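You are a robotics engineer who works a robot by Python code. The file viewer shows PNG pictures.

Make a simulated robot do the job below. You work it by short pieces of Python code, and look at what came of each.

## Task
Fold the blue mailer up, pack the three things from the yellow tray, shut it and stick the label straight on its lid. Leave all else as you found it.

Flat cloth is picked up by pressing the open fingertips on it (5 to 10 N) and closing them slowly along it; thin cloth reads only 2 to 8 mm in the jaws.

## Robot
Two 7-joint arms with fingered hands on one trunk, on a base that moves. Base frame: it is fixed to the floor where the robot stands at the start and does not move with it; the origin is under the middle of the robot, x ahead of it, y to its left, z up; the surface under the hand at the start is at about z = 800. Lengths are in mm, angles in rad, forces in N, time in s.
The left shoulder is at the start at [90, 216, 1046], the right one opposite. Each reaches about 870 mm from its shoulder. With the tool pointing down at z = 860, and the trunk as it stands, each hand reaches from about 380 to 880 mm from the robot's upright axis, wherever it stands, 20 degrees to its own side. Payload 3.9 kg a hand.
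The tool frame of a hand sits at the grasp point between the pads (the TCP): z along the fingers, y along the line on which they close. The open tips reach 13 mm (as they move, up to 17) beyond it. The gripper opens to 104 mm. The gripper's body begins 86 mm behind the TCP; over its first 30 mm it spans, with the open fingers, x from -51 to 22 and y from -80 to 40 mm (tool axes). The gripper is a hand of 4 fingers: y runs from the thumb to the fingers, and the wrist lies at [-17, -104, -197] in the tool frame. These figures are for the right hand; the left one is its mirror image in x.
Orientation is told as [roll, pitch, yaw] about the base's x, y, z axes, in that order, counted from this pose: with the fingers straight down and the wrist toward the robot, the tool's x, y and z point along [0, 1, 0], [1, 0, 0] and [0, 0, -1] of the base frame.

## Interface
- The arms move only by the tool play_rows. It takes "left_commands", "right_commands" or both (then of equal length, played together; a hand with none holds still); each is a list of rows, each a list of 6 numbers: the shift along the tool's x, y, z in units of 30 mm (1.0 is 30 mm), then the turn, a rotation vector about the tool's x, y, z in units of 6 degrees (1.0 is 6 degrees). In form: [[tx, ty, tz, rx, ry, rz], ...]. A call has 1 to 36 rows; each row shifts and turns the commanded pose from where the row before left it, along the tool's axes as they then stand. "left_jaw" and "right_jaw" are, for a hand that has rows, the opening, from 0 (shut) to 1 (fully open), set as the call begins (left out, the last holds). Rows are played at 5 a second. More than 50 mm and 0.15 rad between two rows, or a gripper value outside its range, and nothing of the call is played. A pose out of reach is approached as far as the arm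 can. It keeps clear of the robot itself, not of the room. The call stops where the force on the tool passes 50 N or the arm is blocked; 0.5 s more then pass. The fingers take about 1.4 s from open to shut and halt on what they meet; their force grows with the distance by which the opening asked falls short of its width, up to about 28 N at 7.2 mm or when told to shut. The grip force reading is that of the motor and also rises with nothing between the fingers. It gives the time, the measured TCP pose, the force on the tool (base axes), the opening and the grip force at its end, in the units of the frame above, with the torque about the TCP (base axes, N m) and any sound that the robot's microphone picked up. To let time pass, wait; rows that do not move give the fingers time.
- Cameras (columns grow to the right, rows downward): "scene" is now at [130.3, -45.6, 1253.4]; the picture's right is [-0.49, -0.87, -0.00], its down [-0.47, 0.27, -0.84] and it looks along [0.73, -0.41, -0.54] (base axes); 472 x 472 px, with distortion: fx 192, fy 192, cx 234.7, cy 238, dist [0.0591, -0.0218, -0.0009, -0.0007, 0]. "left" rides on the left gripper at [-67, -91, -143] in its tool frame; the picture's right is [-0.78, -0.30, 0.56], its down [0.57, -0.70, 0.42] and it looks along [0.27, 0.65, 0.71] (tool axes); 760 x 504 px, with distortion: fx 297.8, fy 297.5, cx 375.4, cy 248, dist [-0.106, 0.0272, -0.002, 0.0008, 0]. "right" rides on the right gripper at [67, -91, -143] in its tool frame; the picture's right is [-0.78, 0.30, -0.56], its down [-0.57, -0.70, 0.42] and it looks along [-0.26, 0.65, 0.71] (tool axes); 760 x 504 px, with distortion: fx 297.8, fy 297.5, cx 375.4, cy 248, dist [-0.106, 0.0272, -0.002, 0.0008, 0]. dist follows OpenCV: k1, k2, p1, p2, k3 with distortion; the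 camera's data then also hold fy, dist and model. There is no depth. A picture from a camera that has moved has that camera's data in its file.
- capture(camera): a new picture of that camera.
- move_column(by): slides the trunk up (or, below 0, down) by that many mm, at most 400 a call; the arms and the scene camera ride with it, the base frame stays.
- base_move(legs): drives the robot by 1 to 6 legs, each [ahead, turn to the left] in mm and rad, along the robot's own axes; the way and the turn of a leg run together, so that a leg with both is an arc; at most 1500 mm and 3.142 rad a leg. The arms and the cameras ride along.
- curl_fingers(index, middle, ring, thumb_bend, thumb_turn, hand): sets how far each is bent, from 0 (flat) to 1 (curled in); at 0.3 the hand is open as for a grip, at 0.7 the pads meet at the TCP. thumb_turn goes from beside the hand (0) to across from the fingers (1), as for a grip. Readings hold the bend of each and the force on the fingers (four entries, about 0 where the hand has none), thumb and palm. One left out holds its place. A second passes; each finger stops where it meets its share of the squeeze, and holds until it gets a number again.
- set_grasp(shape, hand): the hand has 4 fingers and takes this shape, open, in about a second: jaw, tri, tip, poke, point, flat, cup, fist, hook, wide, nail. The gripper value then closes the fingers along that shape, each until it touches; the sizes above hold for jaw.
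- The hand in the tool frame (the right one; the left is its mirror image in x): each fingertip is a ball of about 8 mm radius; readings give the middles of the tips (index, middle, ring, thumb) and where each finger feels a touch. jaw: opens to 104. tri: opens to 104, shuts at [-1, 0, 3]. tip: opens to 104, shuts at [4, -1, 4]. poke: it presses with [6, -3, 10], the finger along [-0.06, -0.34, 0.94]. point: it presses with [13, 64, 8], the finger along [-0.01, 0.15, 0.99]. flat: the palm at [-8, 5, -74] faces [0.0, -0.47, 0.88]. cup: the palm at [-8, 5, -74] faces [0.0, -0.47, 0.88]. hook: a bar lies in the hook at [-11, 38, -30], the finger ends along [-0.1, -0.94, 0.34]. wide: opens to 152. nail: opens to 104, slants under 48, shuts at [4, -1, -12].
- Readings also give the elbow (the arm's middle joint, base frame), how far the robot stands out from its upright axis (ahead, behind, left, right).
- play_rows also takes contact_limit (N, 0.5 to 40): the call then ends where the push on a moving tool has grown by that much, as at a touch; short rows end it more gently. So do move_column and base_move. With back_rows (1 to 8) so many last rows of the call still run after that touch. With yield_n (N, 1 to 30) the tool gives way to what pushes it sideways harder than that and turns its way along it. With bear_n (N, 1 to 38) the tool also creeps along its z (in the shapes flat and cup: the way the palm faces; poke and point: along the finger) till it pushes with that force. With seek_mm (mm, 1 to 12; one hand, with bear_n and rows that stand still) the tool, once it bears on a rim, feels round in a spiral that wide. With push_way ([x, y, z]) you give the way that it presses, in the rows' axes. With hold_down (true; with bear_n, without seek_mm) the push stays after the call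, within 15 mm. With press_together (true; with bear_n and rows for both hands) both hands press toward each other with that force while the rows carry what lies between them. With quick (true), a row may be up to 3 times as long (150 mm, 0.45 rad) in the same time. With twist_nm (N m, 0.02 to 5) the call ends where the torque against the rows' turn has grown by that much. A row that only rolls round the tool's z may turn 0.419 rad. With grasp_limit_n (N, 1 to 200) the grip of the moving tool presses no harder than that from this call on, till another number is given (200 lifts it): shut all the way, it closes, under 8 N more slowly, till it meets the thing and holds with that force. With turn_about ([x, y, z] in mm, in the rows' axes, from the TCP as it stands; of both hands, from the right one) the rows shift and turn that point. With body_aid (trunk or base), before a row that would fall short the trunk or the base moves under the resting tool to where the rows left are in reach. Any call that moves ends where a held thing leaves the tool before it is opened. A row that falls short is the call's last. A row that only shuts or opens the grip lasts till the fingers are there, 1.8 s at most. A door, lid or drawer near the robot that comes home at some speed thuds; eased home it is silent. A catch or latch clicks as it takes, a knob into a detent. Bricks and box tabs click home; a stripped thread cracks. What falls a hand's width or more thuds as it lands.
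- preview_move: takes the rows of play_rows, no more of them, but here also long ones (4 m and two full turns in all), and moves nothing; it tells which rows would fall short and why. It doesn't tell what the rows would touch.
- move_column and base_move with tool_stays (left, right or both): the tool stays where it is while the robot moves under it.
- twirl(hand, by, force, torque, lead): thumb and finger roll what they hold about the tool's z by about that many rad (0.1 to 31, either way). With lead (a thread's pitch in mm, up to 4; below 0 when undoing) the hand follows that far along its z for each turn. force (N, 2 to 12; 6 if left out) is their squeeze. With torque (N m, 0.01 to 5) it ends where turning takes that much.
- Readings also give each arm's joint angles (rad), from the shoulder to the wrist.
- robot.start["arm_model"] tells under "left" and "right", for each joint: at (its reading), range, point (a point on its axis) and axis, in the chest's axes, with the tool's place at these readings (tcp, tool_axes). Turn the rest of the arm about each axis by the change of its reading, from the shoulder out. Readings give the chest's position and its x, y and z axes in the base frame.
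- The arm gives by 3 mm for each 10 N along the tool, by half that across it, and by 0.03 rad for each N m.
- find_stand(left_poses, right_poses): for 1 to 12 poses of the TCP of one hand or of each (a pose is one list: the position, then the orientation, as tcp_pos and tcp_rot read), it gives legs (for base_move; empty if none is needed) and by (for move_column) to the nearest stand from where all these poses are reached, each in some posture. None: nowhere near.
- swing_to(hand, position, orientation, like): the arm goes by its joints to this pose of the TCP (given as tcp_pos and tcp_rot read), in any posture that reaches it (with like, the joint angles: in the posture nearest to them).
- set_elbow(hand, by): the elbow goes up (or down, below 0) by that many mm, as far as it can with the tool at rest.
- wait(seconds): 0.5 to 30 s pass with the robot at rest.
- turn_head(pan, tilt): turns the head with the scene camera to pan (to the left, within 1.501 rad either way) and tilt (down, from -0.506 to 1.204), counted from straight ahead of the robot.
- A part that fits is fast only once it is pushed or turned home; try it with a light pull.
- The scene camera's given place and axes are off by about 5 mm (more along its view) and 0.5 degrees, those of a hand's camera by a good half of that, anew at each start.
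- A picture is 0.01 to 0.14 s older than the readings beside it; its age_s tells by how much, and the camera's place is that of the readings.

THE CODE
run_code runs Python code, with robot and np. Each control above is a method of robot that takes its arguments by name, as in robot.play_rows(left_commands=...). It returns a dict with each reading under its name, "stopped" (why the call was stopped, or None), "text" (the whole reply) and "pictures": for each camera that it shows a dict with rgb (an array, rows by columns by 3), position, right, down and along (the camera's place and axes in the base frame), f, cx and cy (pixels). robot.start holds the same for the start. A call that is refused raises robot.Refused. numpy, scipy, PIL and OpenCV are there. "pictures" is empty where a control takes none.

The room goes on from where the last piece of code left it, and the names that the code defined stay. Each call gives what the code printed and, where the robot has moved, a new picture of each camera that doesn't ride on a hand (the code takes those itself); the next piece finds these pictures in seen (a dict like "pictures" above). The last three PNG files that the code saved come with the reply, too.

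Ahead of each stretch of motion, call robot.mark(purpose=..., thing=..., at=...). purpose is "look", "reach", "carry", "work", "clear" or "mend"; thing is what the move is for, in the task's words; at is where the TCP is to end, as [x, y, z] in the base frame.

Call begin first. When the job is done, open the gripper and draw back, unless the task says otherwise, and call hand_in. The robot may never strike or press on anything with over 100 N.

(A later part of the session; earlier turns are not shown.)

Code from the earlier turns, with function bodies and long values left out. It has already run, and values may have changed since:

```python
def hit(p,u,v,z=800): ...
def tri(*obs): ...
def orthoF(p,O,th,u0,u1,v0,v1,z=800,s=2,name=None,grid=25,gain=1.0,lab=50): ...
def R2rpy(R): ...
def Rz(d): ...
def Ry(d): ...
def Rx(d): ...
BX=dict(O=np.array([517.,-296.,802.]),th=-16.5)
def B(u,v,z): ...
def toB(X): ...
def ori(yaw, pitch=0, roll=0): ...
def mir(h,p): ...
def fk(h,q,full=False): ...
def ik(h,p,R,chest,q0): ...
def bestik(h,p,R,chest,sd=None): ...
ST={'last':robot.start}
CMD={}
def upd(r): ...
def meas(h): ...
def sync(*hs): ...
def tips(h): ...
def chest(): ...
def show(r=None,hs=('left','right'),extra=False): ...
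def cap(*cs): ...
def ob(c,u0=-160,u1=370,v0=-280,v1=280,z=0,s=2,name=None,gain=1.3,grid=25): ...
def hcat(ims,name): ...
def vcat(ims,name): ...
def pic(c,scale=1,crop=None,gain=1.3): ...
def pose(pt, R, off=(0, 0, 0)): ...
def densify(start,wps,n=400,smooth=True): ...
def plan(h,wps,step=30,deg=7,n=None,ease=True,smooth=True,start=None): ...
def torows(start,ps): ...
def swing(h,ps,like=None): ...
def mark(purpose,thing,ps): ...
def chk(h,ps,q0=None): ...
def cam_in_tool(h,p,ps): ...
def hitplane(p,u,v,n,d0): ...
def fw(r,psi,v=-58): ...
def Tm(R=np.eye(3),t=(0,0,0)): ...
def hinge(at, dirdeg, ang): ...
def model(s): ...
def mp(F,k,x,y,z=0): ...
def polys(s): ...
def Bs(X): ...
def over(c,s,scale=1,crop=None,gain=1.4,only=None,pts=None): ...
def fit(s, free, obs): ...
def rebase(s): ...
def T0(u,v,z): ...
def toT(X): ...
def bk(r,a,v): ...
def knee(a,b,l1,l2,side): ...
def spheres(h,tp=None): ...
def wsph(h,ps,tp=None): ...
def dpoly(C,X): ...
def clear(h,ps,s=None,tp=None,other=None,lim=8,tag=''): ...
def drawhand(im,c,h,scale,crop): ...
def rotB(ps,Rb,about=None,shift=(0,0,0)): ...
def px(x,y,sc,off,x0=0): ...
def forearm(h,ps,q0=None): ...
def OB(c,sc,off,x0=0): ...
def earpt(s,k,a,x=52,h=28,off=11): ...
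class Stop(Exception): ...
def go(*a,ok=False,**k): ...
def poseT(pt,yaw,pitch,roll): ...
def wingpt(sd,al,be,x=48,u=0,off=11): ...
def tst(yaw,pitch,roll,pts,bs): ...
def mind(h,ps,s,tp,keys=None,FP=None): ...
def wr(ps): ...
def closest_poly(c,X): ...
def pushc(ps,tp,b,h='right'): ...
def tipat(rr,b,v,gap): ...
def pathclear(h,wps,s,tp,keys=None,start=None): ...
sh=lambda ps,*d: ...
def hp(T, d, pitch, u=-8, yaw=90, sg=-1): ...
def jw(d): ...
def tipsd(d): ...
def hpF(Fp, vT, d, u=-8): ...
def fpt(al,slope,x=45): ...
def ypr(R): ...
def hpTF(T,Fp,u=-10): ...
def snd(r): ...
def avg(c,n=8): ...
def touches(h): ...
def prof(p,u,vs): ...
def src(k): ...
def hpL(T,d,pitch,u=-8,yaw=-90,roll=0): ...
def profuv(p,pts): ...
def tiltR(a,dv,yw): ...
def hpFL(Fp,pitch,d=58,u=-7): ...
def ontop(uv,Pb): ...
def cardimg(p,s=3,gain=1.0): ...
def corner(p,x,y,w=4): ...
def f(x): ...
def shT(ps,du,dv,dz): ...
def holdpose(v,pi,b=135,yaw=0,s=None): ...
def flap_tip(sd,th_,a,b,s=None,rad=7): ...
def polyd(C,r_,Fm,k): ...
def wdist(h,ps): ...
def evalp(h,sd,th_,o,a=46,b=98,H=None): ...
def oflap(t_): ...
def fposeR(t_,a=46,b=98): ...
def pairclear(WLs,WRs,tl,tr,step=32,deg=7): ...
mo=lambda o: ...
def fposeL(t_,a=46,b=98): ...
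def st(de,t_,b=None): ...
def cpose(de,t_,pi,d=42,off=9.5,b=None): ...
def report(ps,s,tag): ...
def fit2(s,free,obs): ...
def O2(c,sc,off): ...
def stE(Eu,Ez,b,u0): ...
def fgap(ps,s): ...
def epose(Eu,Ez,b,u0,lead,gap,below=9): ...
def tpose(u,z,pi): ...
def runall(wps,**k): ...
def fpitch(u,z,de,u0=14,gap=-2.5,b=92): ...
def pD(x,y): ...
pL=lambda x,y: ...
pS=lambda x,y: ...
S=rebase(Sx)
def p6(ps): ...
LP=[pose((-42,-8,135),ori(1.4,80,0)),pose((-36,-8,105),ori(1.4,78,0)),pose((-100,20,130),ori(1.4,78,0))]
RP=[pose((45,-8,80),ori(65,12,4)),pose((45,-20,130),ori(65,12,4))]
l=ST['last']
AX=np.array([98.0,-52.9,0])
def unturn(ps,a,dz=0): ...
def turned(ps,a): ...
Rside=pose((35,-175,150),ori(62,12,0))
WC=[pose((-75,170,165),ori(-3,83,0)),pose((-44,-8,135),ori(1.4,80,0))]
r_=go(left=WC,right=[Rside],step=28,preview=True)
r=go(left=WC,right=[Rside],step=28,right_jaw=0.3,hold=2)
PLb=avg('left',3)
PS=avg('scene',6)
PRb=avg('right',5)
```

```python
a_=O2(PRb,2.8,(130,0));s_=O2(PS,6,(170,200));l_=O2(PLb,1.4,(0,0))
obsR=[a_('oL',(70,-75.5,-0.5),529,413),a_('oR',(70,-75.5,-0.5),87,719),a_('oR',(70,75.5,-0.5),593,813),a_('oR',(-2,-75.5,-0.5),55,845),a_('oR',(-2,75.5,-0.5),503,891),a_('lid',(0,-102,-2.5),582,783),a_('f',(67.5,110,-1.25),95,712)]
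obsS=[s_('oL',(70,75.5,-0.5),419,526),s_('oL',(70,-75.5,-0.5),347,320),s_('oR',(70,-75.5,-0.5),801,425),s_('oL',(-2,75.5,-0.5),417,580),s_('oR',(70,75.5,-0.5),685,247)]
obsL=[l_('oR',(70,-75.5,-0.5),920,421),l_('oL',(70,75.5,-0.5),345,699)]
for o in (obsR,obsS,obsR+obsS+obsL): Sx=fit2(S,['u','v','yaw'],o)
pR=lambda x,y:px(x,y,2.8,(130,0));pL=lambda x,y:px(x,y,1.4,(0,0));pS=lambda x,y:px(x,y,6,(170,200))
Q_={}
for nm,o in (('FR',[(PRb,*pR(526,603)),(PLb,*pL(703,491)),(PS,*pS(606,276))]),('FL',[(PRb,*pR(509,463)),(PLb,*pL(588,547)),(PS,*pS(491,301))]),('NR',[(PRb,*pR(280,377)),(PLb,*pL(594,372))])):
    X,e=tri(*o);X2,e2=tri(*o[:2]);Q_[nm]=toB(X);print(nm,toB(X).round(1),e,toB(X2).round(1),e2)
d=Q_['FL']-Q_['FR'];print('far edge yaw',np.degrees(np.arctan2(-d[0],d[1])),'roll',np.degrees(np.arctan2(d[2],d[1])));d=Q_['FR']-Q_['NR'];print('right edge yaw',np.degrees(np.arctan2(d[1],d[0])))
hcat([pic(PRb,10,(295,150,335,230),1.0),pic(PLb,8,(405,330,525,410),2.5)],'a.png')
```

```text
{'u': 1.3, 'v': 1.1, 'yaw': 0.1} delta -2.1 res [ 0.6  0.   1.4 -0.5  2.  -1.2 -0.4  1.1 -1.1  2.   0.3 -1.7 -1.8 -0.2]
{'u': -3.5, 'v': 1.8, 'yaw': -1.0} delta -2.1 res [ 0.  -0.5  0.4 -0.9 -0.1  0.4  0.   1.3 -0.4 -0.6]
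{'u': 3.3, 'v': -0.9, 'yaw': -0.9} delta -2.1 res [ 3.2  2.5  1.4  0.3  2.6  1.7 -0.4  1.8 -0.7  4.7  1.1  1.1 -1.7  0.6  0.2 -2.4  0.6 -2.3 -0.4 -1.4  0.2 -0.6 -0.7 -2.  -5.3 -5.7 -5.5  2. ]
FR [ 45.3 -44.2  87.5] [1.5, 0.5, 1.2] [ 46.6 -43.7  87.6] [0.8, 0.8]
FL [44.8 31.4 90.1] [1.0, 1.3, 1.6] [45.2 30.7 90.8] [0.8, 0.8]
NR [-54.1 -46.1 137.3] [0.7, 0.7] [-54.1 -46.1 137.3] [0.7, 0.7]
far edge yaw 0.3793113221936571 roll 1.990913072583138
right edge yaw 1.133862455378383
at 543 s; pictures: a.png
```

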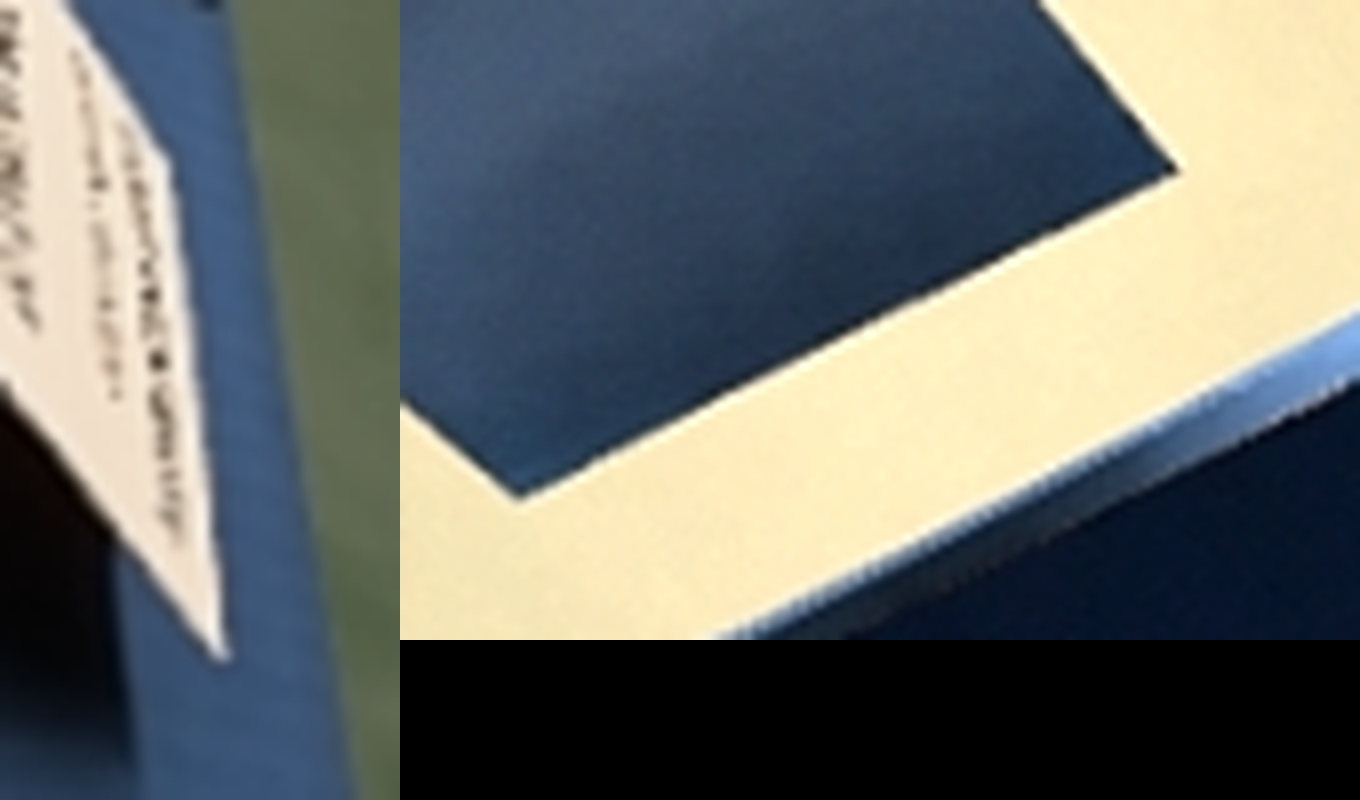

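```python
S.update(u=1.0,v=0.8,yaw=0)
def lpose(u,z,pi): return rotB(pose((u,-5,z),ori(0.9,pi,0)),Rx(-2))
WLd=[lpose(-37,124,79.5),lpose(-37,114,77),lpose(-37.5,106,74)]
TPr=np.array(ST['last']['right_fingertips'],float)
Rpr=pose((46,-6,80),ori(76,0,-5));print(toB(Rpr[0]+TPr@Rpr[1].T).round(1))
Rh2=sh(Rpr,0,0,30)
print({k:(round(float(v[0]),1),v[1]) for k,v in mind('left',WLd[-1],S,None,keys=['f','lid']).items()})
clear('right',Rpr,None,None,other=(WLd[-1],None),lim=60)
r_=go(left=WLd,right=[sh(Rpr,0,-50,55),Rh2],step=16,preview=True)
assert 'every row is in reach' in r_['text']
mark('carry','label',WLd[-1])
r=go(left=WLd,right=[sh(Rpr,0,-50,55),Rh2],step=16,hold=1)
PLb=avg('left',3);PS=avg('scene',6);PRb=avg('right',5)
pic(PLb,2.6,(280,200,700,460),2.2).save('a.png');pic(PS,6,(170,200,330,340),1.2).save('b.png');pic(PRb,1.5,None,1.3).save('c.png')
```

```text
[[ 42.8  19.   75.5]
 [ 62.4  14.6  77.7]
 [ 82.6   9.5  82.2]
 [ 39.5 -30.1  76.5]]
{'f': (5.2, 'thenar'), 'lid': (9.5, 'thenar'), 'table': (16.4, '')}
 right [46. -6. 80.] ['otherhand palm-ring2 45']
14 rows: every row is in reach
left fingertips at the last pose, as now bent (base frame): [[502.0, -419.0, 915.0], [505.0, -402.0, 916.0], [514.0, -381.0, 939.0], [498.0, -412.0, 906.0]]
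right fingertips at the last pose, as now bent (base frame): [[585.0, -405.0, 909.0], [603.0, -413.0, 910.0], [622.0, -422.0, 916.0], [571.0, -452.0, 910.0]]
t 546.5 stopped: None
   left_touch : [[-7.1, 0.9, 2.7], [11.0, 2.0, 3.0], None, [0.5, 1.6, 1.5]]
   left joints allow a turn about the tool's z of : [1.571, -0.175]
   right joints allow a turn about the tool's z of : [3.665, -1.222]
left tcpB [-38.1  -5.3 107.5] err [-0.6 -0.3  1.5] 0.3deg F [ 0.4 -0.6  0.3] w 0.0 ff [15.5, 8.7, 0.0, 0.0, 23.5, 0.0] q [ 0.51 -0.03 -1.24  1.36  1.66  1.76 -1.55]
   tips [[-33.3, -12.0, 113.2], [-32.9, 6.3, 113.4], [-28.3, 27.4, 136.9], [-38.7, -5.6, 103.4]] elbow [-239.  345.  161.]
right tcpB [ 46.6  -5.1 110.8] err [0.6 0.9 0.8] 0.3deg F [-0.2  0.2  0.5] w 32.5 ff [0.0, 0.0, 0.1, 0.1, 0.1, 0.0] q [ 1.1   0.72 -1.04  1.42  1.77 -1.11 -1.01]
   tips [[43.4, 19.9, 106.4], [63.0, 15.5, 108.7], [83.2, 10.3, 113.1], [40.0, -29.2, 107.2]] elbow [-320. -179.  344.]
at 546 s; pictures: scene, a.png, b.png, c.png
```

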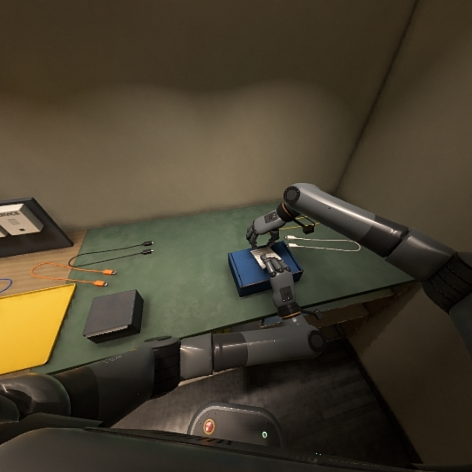

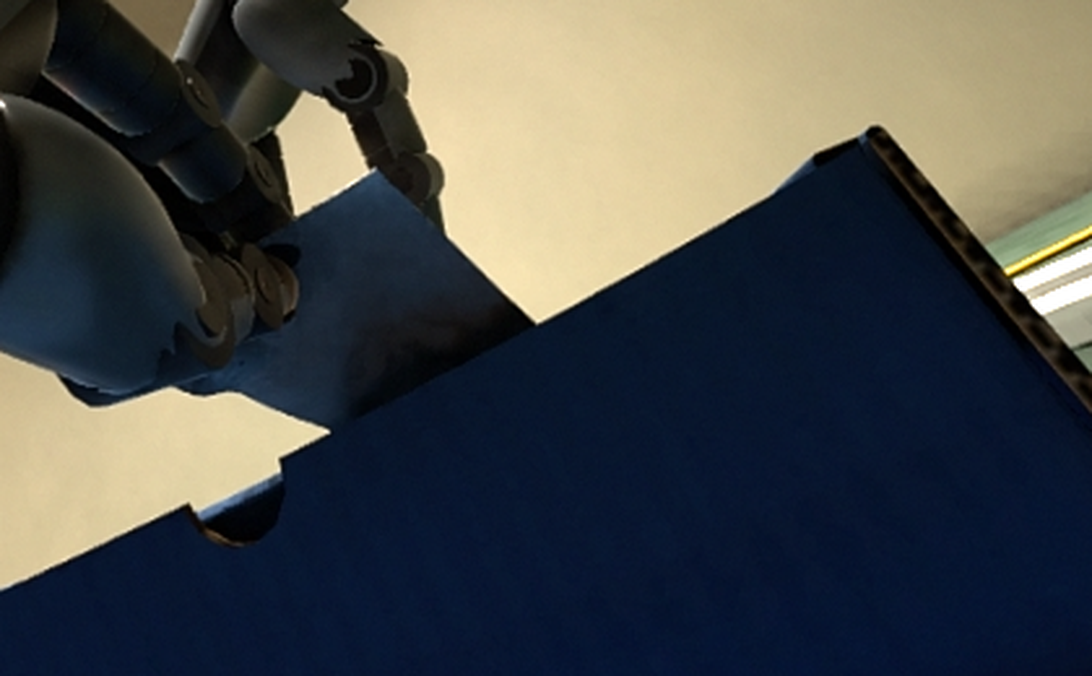

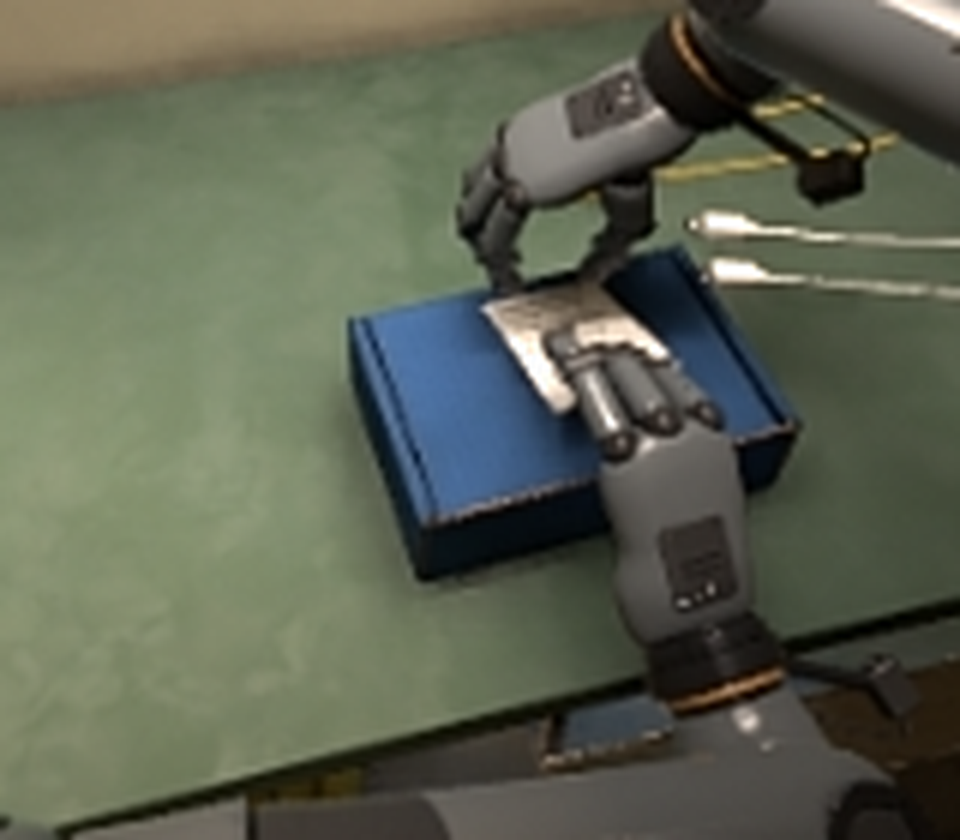

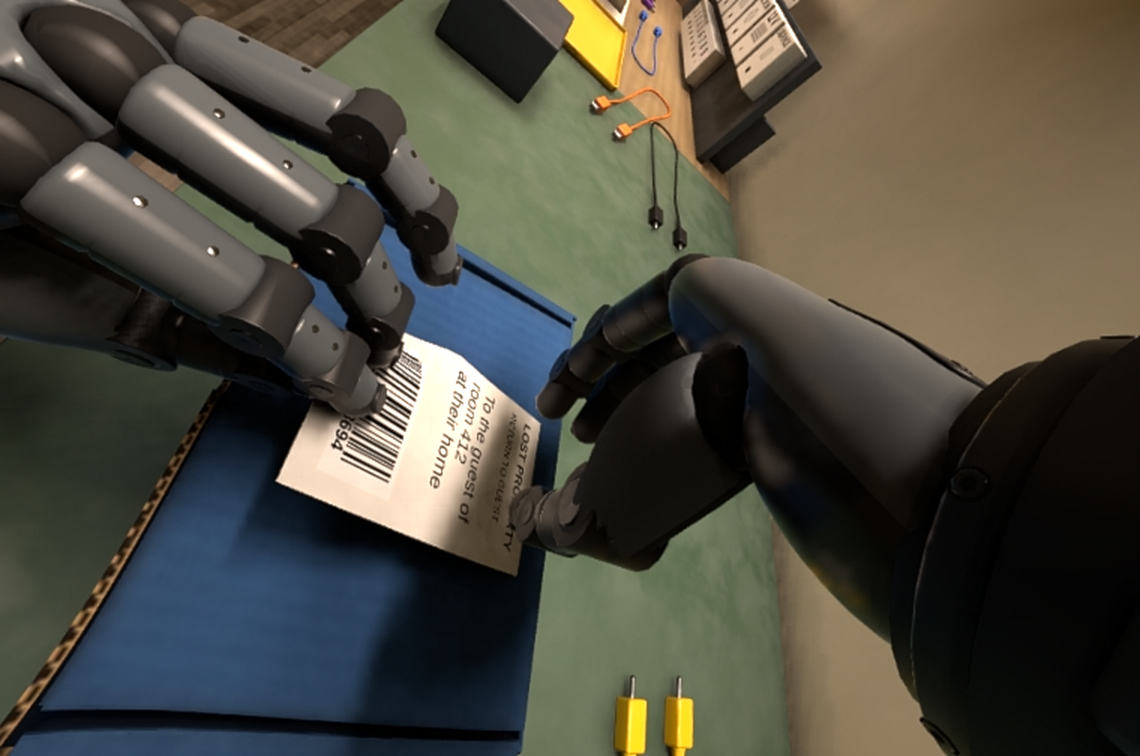

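```python
thb=np.radians(BX['th'])
orthoF(PRb,BX['O'],thb,-90,90,-130,130,z=803+69.8,s=4,gain=1.8).save('a.png')
pR=lambda x,y:px(x,y,1.5,(0,0))
fr,fl=[toB(hit(PRb,*pR(*q),803+70)) for q in ((516,575),(541,423))];d=fl-fr;print(fr,fl,np.linalg.norm(d),np.degrees(np.arctan2(-d[0],d[1])))
a,b=[toB(hit(PRb,*pR(*q),803+70.4)) for q in ((524,730),(573,328))];d=b-a;print(a,b,np.degrees(np.arctan2(-d[0],d[1])))
```

```text
[ 58.  -44.7  70. ] [59.1 31.1 70. ] 75.8112998283802 -0.8274857441570953
[  72.2 -102.3   70.4] [ 71.6 102.6  70.4] 0.1758331286074551
at 546 s; pictures: a.png
```

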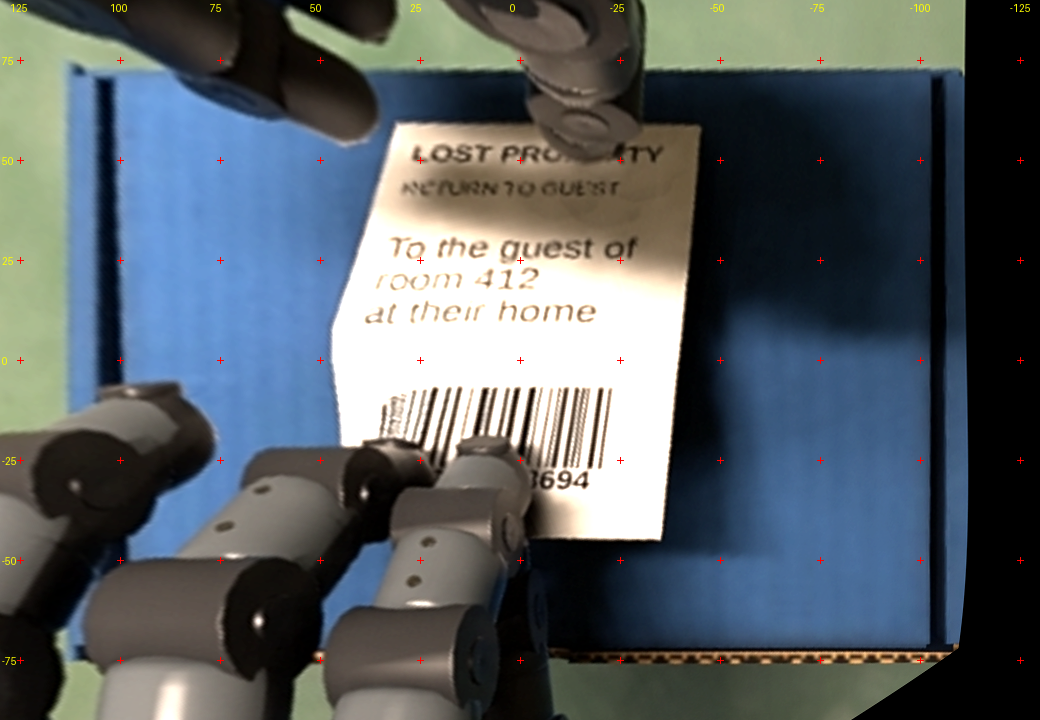

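```python
Rpr=pose((51,-3,80),ori(76,0,-5))
mark('work','label',Rpr)
r=go(right=[sh(Rpr,0,0,9)],step=10,ease=False,quiet=True)
r=go(right=[sh(Rpr,0,0,-3)],step=4,ease=False,contact_limit=8)
sync('left','right')
r=go(right=[CMD['right']],raw=True,hold=4,bear_n=9);show(None,('left',))
PRb=avg('right',4);pic(PRb,1.5,None,1.6).save('c.png')
orthoF(PRb,BX['O'],thb,-90,90,-130,130,z=803+69.8,s=4,gain=1.8).save('a.png')
```

```text
t 548.4 stopped: None
   left_touch : [[-6.9, 0.6, 2.4], [10.9, 1.6, 1.9], None, [-0.7, 1.7, 1.1]]
   right_touch : [[12.7, 22.4, 11.6], None, None, [4.2, -28.0, 13.5]]
   right joints allow a turn about the tool's z of : [3.84, -0.873]
right tcpB [52.4 -1.3 81.1] err [1.4 1.7 4.1] 0.6deg F [-1.1 -0.   7.4] w 32.4 ff [5.7, 0.0, 0.1, 0.0, 1.4, 0.1] q [ 1.07  0.66 -1.05  1.34  1.75 -1.09 -1.06]
   tips [[49.3, 23.8, 76.8], [68.9, 19.3, 79.1], [89.0, 14.1, 83.5], [46.4, -25.7, 77.2]] elbow [-315. -170.  329.]
t 549.8 stopped: None
   left_mean force : [2.52, 0.33, -2.31]
   left_touch : [[-6.0, 0.5, 1.9], [10.2, 3.0, 1.9], None, [-1.3, 0.7, 3.9]]
   right_mean force : [-1.79, 0.77, 8.51]
   right_touch : [[12.5, 23.5, 13.9], None, None, None]
   right joints allow a turn about the tool's z of : [3.142, -0.873]
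right tcpB [52.3 -1.3 81.2] err [0. 0. 0.] 0.0deg F [-0.4  0.5  9.2] w 31.3 ff [9.1, 0.0, 0.0, 0.0, 0.0, 0.0] q [ 1.07  0.66 -1.05  1.34  1.75 -1.09 -1.07]
   tips [[49.2, 23.8, 76.9], [68.8, 19.3, 79.2], [88.9, 14.1, 83.6], [47.0, -25.1, 78.3]] elbow [-315. -170.  329.]
left tcpB [-37.5  -5.9 106.8] err [-0.   0.1  0.2] 0.1deg F [ 2.9  0.5 -2.2] w 0.0 ff [14.6, 8.4, 0.0, 0.0, 23.8, 0.0] q [ 0.51 -0.03 -1.24  1.35  1.67  1.76 -1.55]
   tips [[-32.6, -12.6, 112.5], [-31.8, 6.1, 111.9], [-27.8, 26.8, 136.3], [-38.1, -6.2, 102.7]] elbow [-236.  348.  161.]
at 550 s; pictures: scene, c.png, a.png
```

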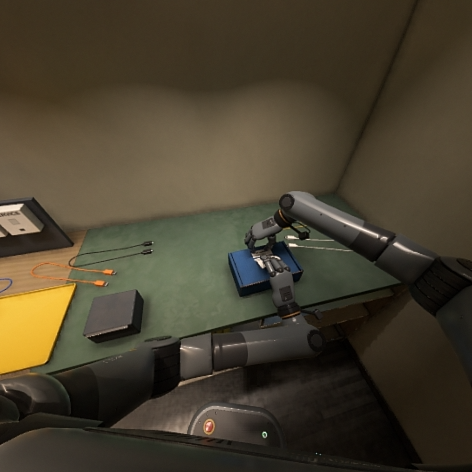

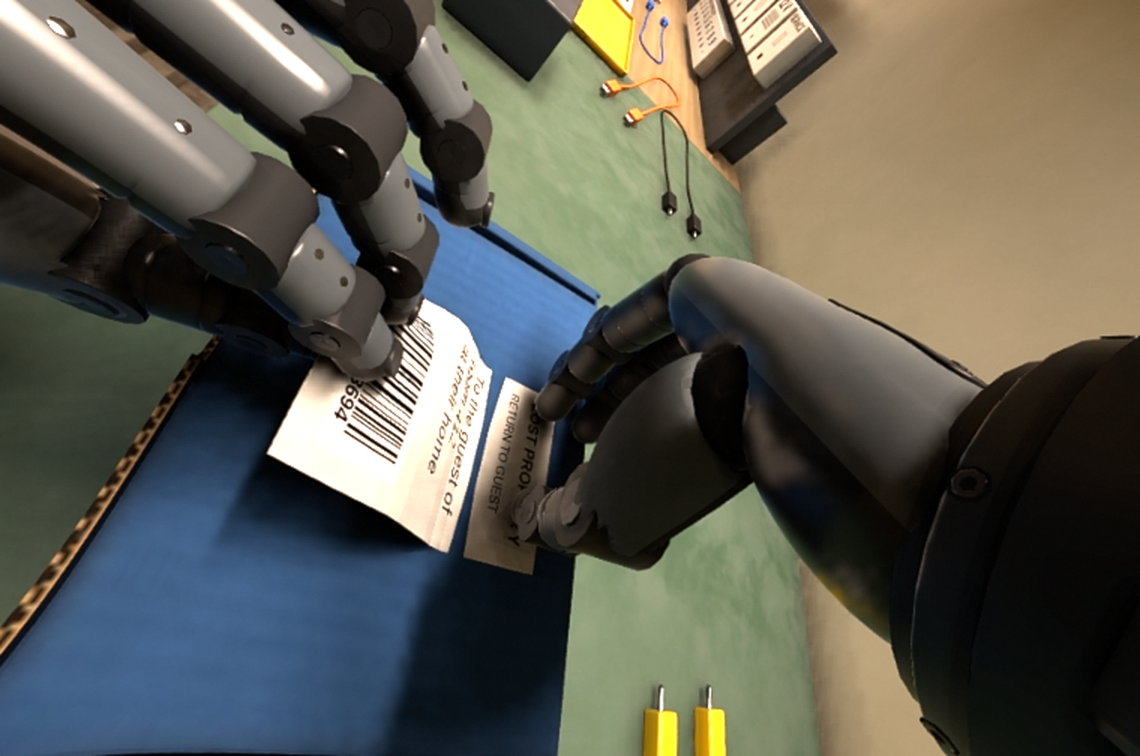

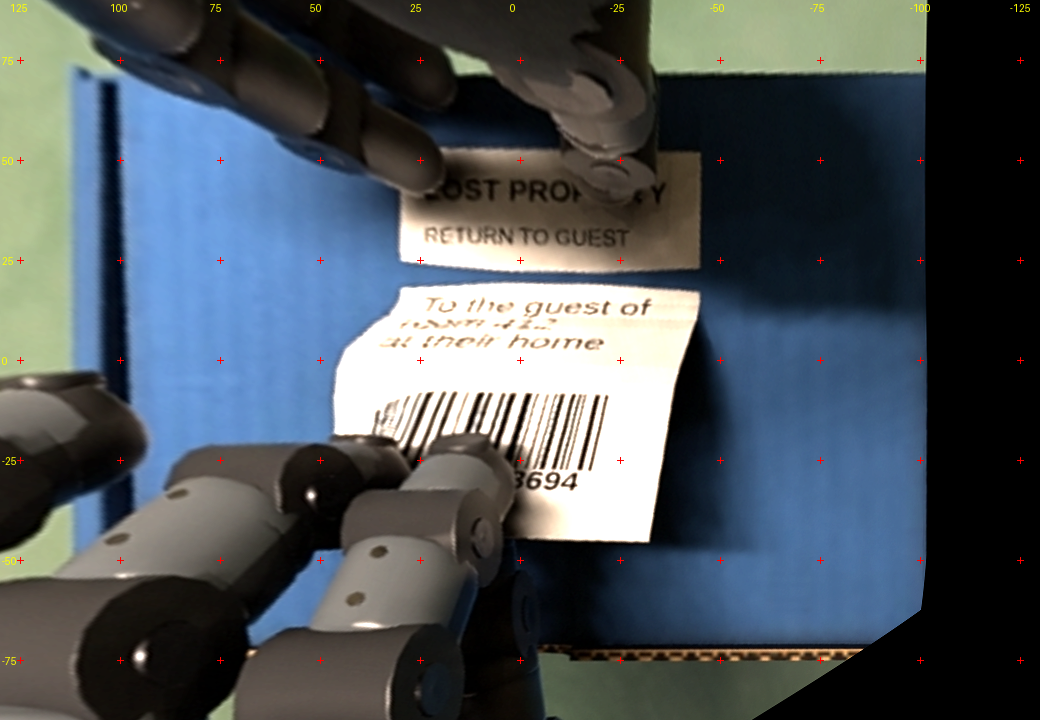

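```python
mark('clear','label',pose((-135,40,125),ori(0,70,0)))
r=go(left=[sh(CMD['left'],2.5,0,1)],hold=3,left_jaw=0.16,ok=True)
if r['stopped']: sync('left','right')
r=go(left=[sh(CMD['left'],-30,0,2)],step=8,ease=False,contact_limit=4,hold=2)
if r['stopped']: sync('left','right')
show(None,('right',))
PRb=avg('right',4);pic(PRb,1.5,None,1.6).save('c.png')
orthoF(PRb,BX['O'],thb,-90,90,-130,130,z=803+68,s=4,gain=1.6).save('a.png')
```

```text
t 551.1 stopped: None
   left_mean force : [0.07, 0.33, -0.04]
   left_touch : [None, None, None, [0.6, -14.1, 1.2]]
   right_mean force : [-0.59, -0.21, 7.88]
   right_touch : [[13.0, 25.2, 13.5], None, None, None]
   left joints allow a turn about the tool's z of : [1.571, -0.175]
left tcpB [-37.3  -5.7 109.3] err [-2.3  0.2  1.7] 0.3deg F [0.2 0.6 0. ] w 20.3 ff [0.0, 0.0, 0.0, 0.1, 1.0, 0.0] q [ 0.51 -0.03 -1.23  1.36  1.67  1.76 -1.55]
   tips [[-29.2, -12.9, 122.6], [-29.4, 6.1, 123.3], [-27.1, 28.6, 142.6], [-40.4, -7.5, 88.2]] elbow [-236.  348.  161.]
t 552.3 stopped: stopped in row 3 (left hand): the force on the tool changed by as much as was asked; the commanded pose now lies on the row's line, as far along as the tool got
   left_touch : [None, None, None, [-1.1, -8.9, 5.4]]
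   left joints allow a turn about the tool's z of : [1.571, -0.175]
   stopped in row 3 (left hand) : the force on the tool changed by as much as was asked; the commanded pose now lies on the row's line, as far along as the tool got
left tcpB [-43.5  -4.1 107. ] err [0. 0. 0.] 0.0deg F [ 1.2 -0.5 -0.5] w 15.1 ff [0.0, 0.0, 0.1, 0.1, 0.7, 0.1] q [ 0.49 -0.03 -1.24  1.37  1.65  1.77 -1.56]
   tips [[-35.4, -11.3, 121.9], [-35.6, 7.7, 121.0], [-39.2, 27.2, 123.3], [-45.0, -4.2, 90.9]] elbow [-242.  346.  159.]
right tcpB [53.9 -2.2 80.3] err [0. 0. 0.] 0.0deg F [-0.2  0.5  0.1] w 33.0 ff [0.2, 0.1, 0.0, 0.0, 0.1, 0.0] q [ 1.07  0.66 -1.04  1.33  1.75 -1.09 -1.07]
   tips [[52.0, 22.7, 75.7], [70.4, 18.5, 78.4], [90.5, 13.2, 82.8], [47.9, -26.2, 76.7]] elbow [-316. -167.  328.]
at 552 s; pictures: scene, c.png, a.png
```

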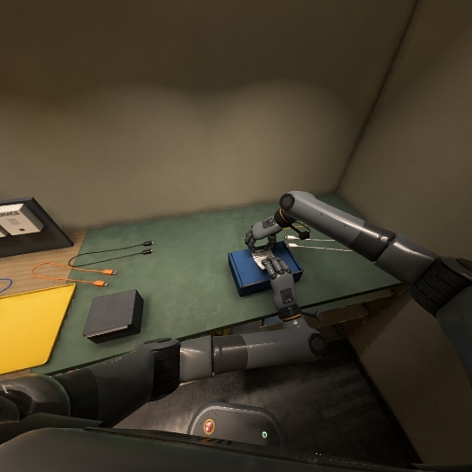

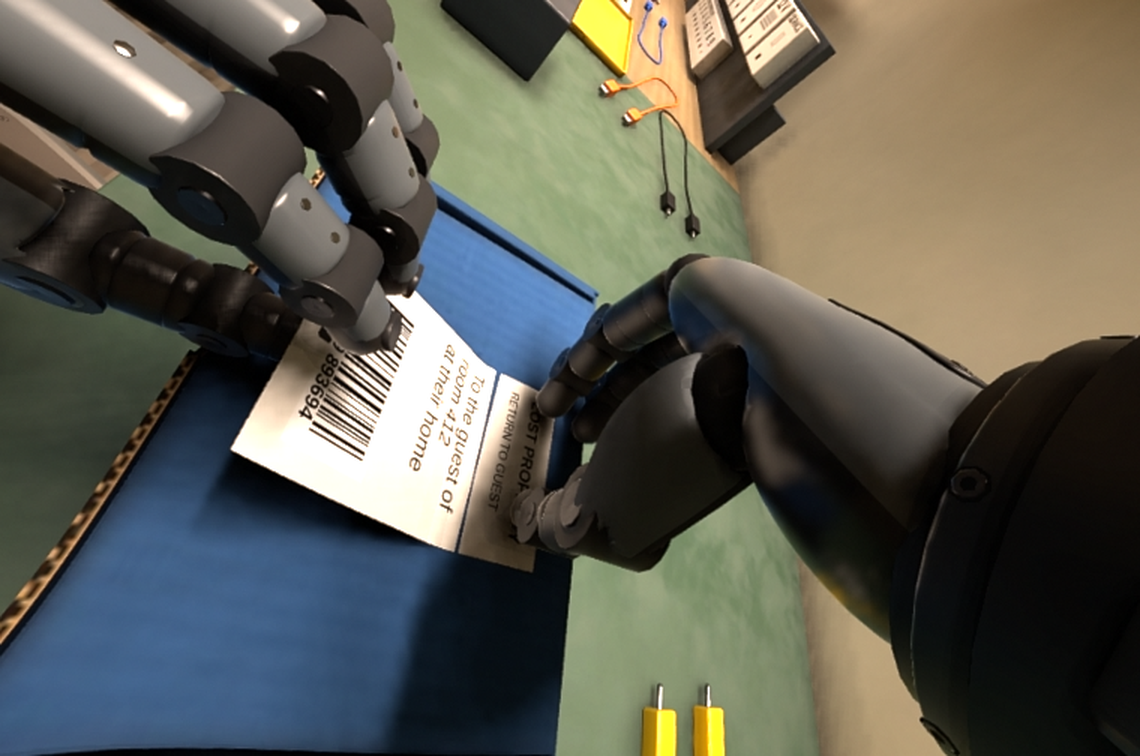

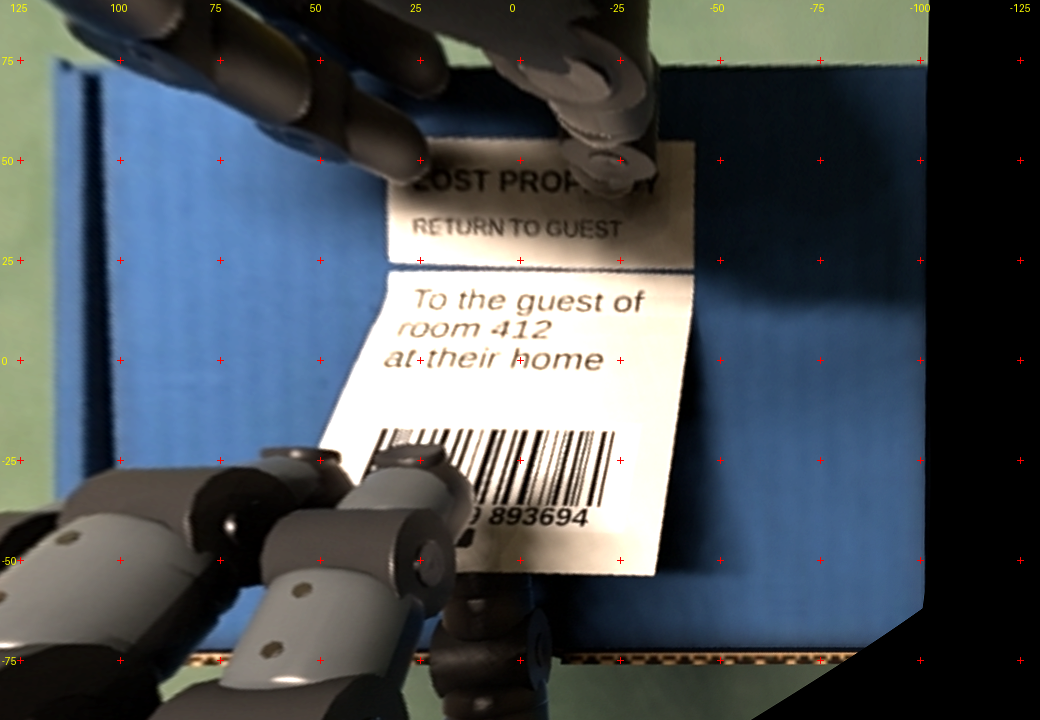

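```python
z0=toB(CMD['right'][0])[2]
Rs1=pose((14,-4,z0-1.2),ori(76,1.2,-3))
print(toB(Rs1[0]+np.array(ST['last']['right_fingertips'])@Rs1[1].T).round(1))
clear('right',Rs1,None,None,other=(meas('left'),None),lim=40)
mark('work','label',Rs1)
r=go(right=[CMD['right']],raw=True,hold=3,bear_n=8,quiet=True)
c=CMD['right'];r=go(right=[(c[0]+Rz(BX['th'])@np.array([-36,-2,-1.2]),ori(76,1.2,-3))],step=5,ease=False,hold=2,bear_n=8,hold_down=True,ok=True);show(None,('left',))
PRb=avg('right',4);pic(PRb,1.5,None,1.6).save('c.png')
orthoF(PRb,BX['O'],thb,-90,90,-130,130,z=803+68,s=4,gain=1.6).save('a.png')
```

```text
[[ 11.9  20.9  75. ]
 [ 30.3  16.7  77. ]
 [ 50.6  11.5  80.7]
 [  7.9 -28.   75.3]]
 right [14. -4. 79.] ['otherhand thenar-index2 22']
t 556.0 stopped: None
   left_mean force : [0.33, 0.04, -0.6]
   left_touch : [None, None, None, [0.4, -13.2, 9.1]]
   right_mean force : [1.33, 0.19, 8.95]
   right_still pressing with : 8
   right_touch : [None, None, None, [3.4, -27.1, 13.2]]
   right joints allow a turn about the tool's z of : [2.793, -2.269]
right tcpB [18.8 -4.3 79. ] err [0. 0. 0.] 0.0deg F [2.  0.1 8.7] w 34.2 ff [0.0, 0.0, 0.1, 0.0, 8.6, 0.0] q [ 1.02  0.75 -1.04  1.49  1.75 -1.1  -1.01]
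   tips [[16.1, 20.5, 76.2], [35.2, 16.4, 76.7], [55.4, 11.2, 80.5], [12.6, -27.7, 76.6]] elbow [-342. -187.  325.]
left tcpB [-43.6  -2.8 107. ] err [-0.1  1.3  0. ] 0.0deg F [ 0.8  0.2 -1.5] w 15.6 ff [0.1, 0.0, 0.1, 0.0, 0.8, 0.0] q [ 0.49 -0.03 -1.24  1.37  1.65  1.77 -1.56]
   tips [[-35.4, -10.0, 121.9], [-35.6, 9.0, 121.0], [-39.7, 28.6, 122.6], [-45.1, -3.5, 88.0]] elbow [-240.  347.  161.]
at 556 s; pictures: scene, c.png, a.png
```

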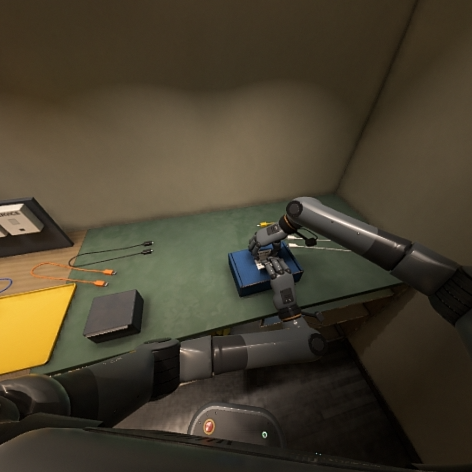

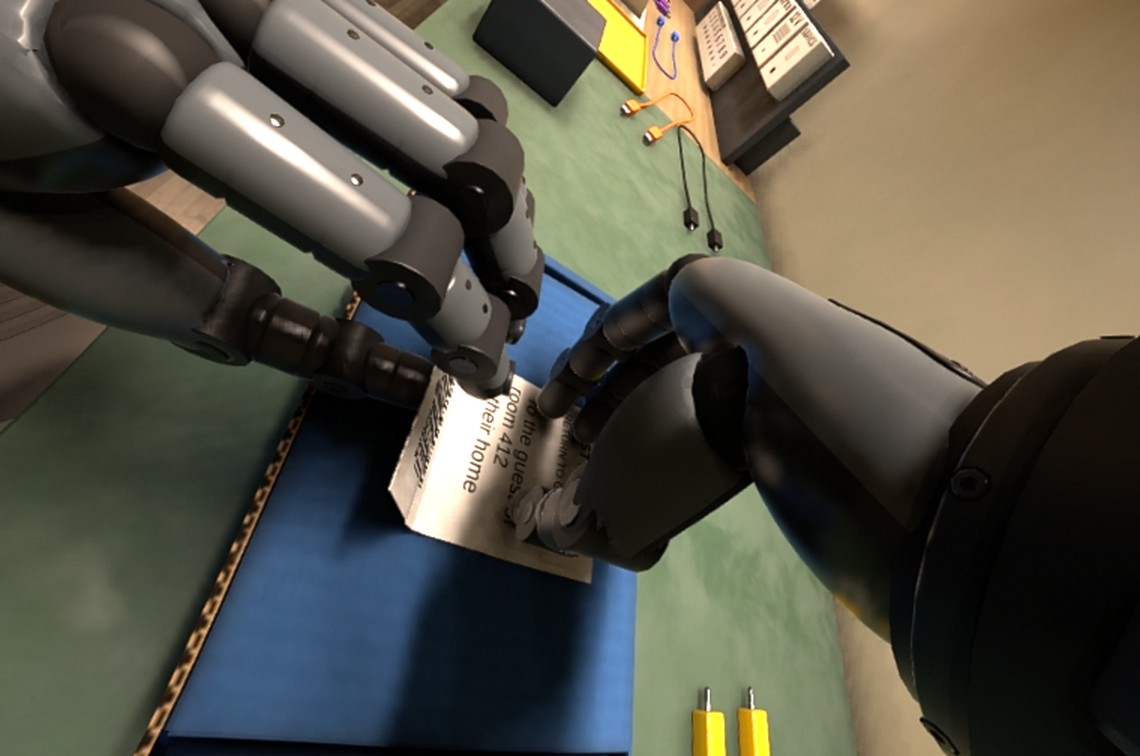

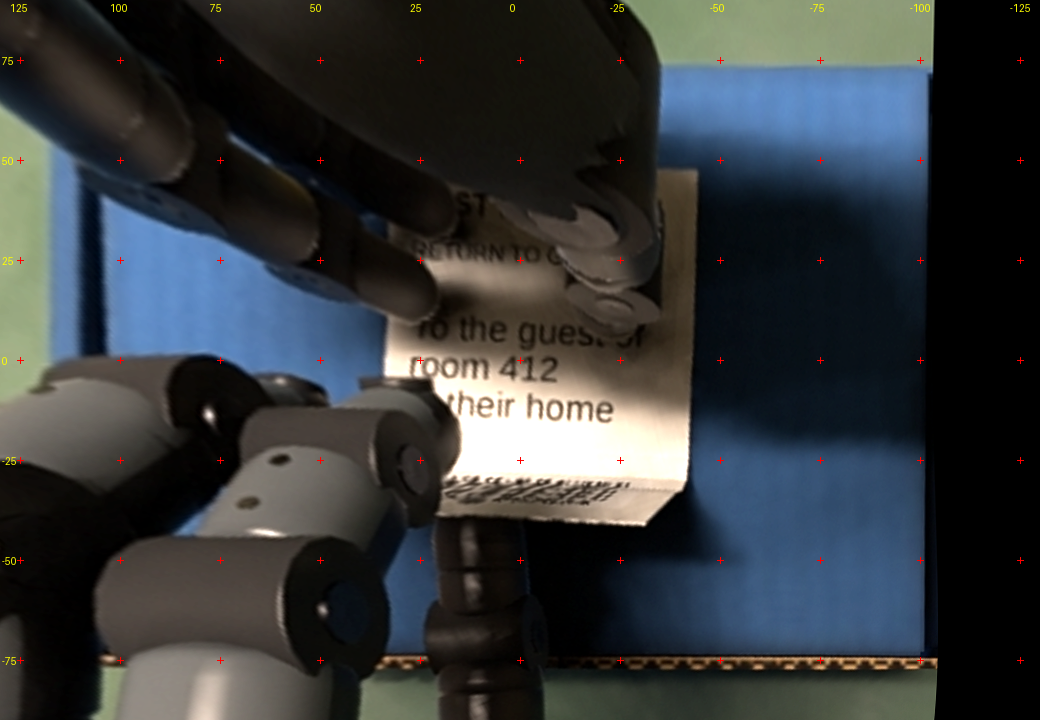

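```python
pic(PRb,5,(240,220,440,410),2.2).save('a.png')
PLb=avg('left',4);pic(PLb,4,(290,220,560,400),3.0).save('b.png')
pR=lambda x,y:px(x,y,1.5,(0,0))
for nm,q,z in (('FR',(591,582),69.9),('H34R',(408,529),67),('lid rear',(636,600),70.4),('lid rear R',(629,752),70.4),('front wall',(150,730),67.5),('front wall2',(352,305),67.5)): print(nm,toB(hit(PRb,*pR(*q),803+z)).round(1))
```

```text
FR [ 46.  -44.1  69.9]
H34R [-31.  -41.6  67. ]
lid rear [ 71.  -47.3  70.4]
lid rear R [  69.6 -101.6   70.4]
front wall [ -76.5 -100.2   67.5]
front wall2 [-75.9  29.9  67.5]
at 556 s; pictures: a.png, b.png
```

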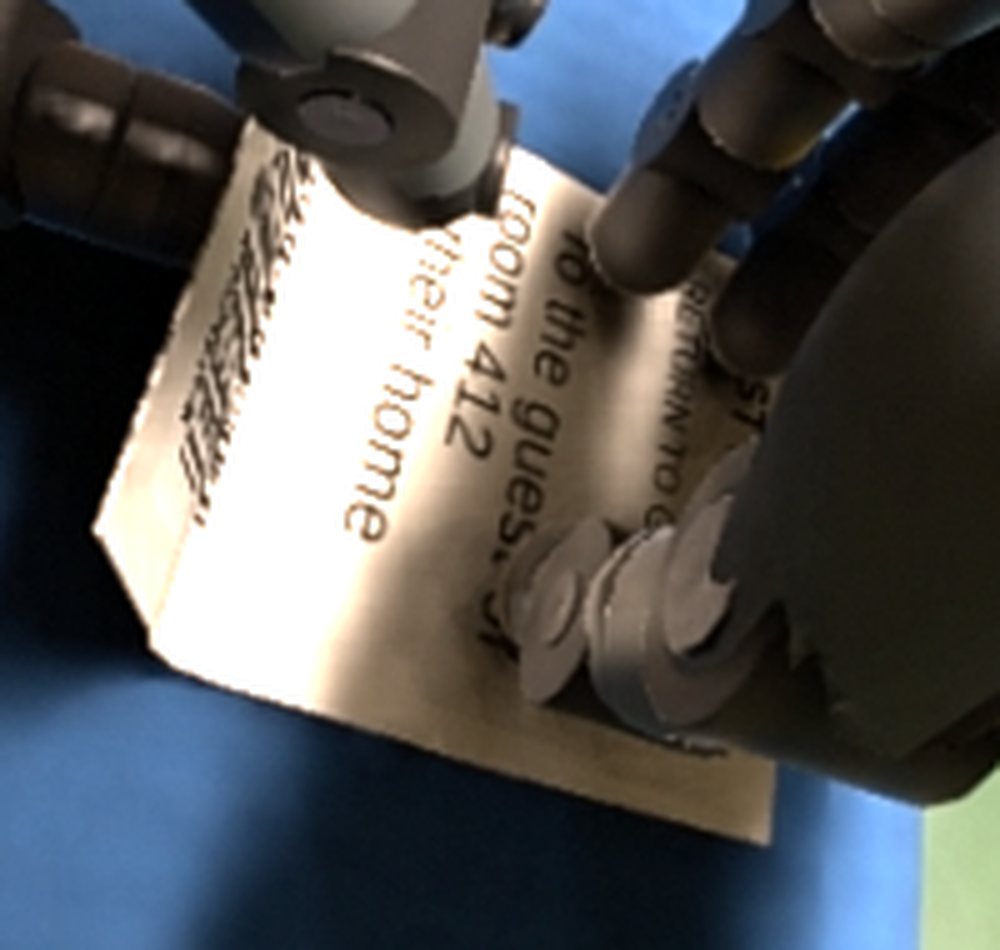

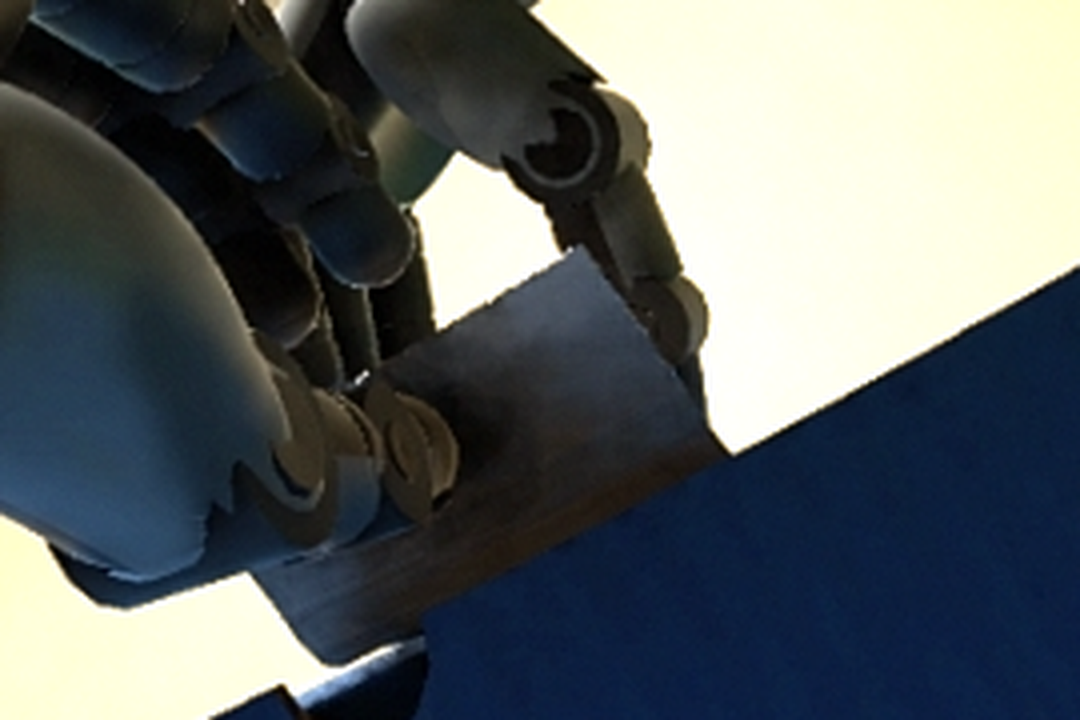

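```python
sync('right')
r=go(right=[sh(CMD['right'],12,0,0.4)],step=3,ease=False,hold=2,bear_n=8,hold_down=True,ok=True);show(None,('left',))
PRb=avg('right',4)
orthoF(PRb,BX['O'],thb,-90,90,-130,130,z=803+69.3,s=4,gain=1.6).save('a.png')
```

```text
t 557.9 stopped: None
   left_mean force : [0.66, 0.18, -0.28]
   right_mean force : [-3.15, 0.75, 7.55]
   right_still pressing with : 8
   right_touch : [[12.9, 23.5, 13.0], None, None, [3.5, -28.5, 13.5]]
   right joints allow a turn about the tool's z of : [3.665, -1.222]
right tcpB [28.6 -4.3 80.7] err [0. 0. 0.] 0.0deg F [-2.1  0.5  5.5] w 30.9 ff [1.0, 0.0, 0.0, 0.1, 5.0, 0.0] q [ 1.03  0.72 -1.03  1.42  1.76 -1.11 -1.03]
   tips [[25.6, 20.9, 76.3], [45.0, 16.4, 78.3], [65.3, 11.2, 81.9], [23.6, -29.6, 77.0]] elbow [-331. -180.  327.]
left tcpB [-44.7  -3.6 109.2] err [-1.2  0.6  2.2] 0.2deg F [-0.1  0.4  0.6] w 16.0 ff [0.0, 0.1, 0.0, 0.0, 0.0, 0.1] q [ 0.49 -0.03 -1.24  1.37  1.65  1.77 -1.56]
   tips [[-36.6, -10.7, 124.1], [-36.8, 8.2, 123.2], [-40.8, 27.9, 124.8], [-46.8, -4.0, 91.9]] elbow [-240.  347.  161.]
at 558 s; pictures: scene, a.png
```

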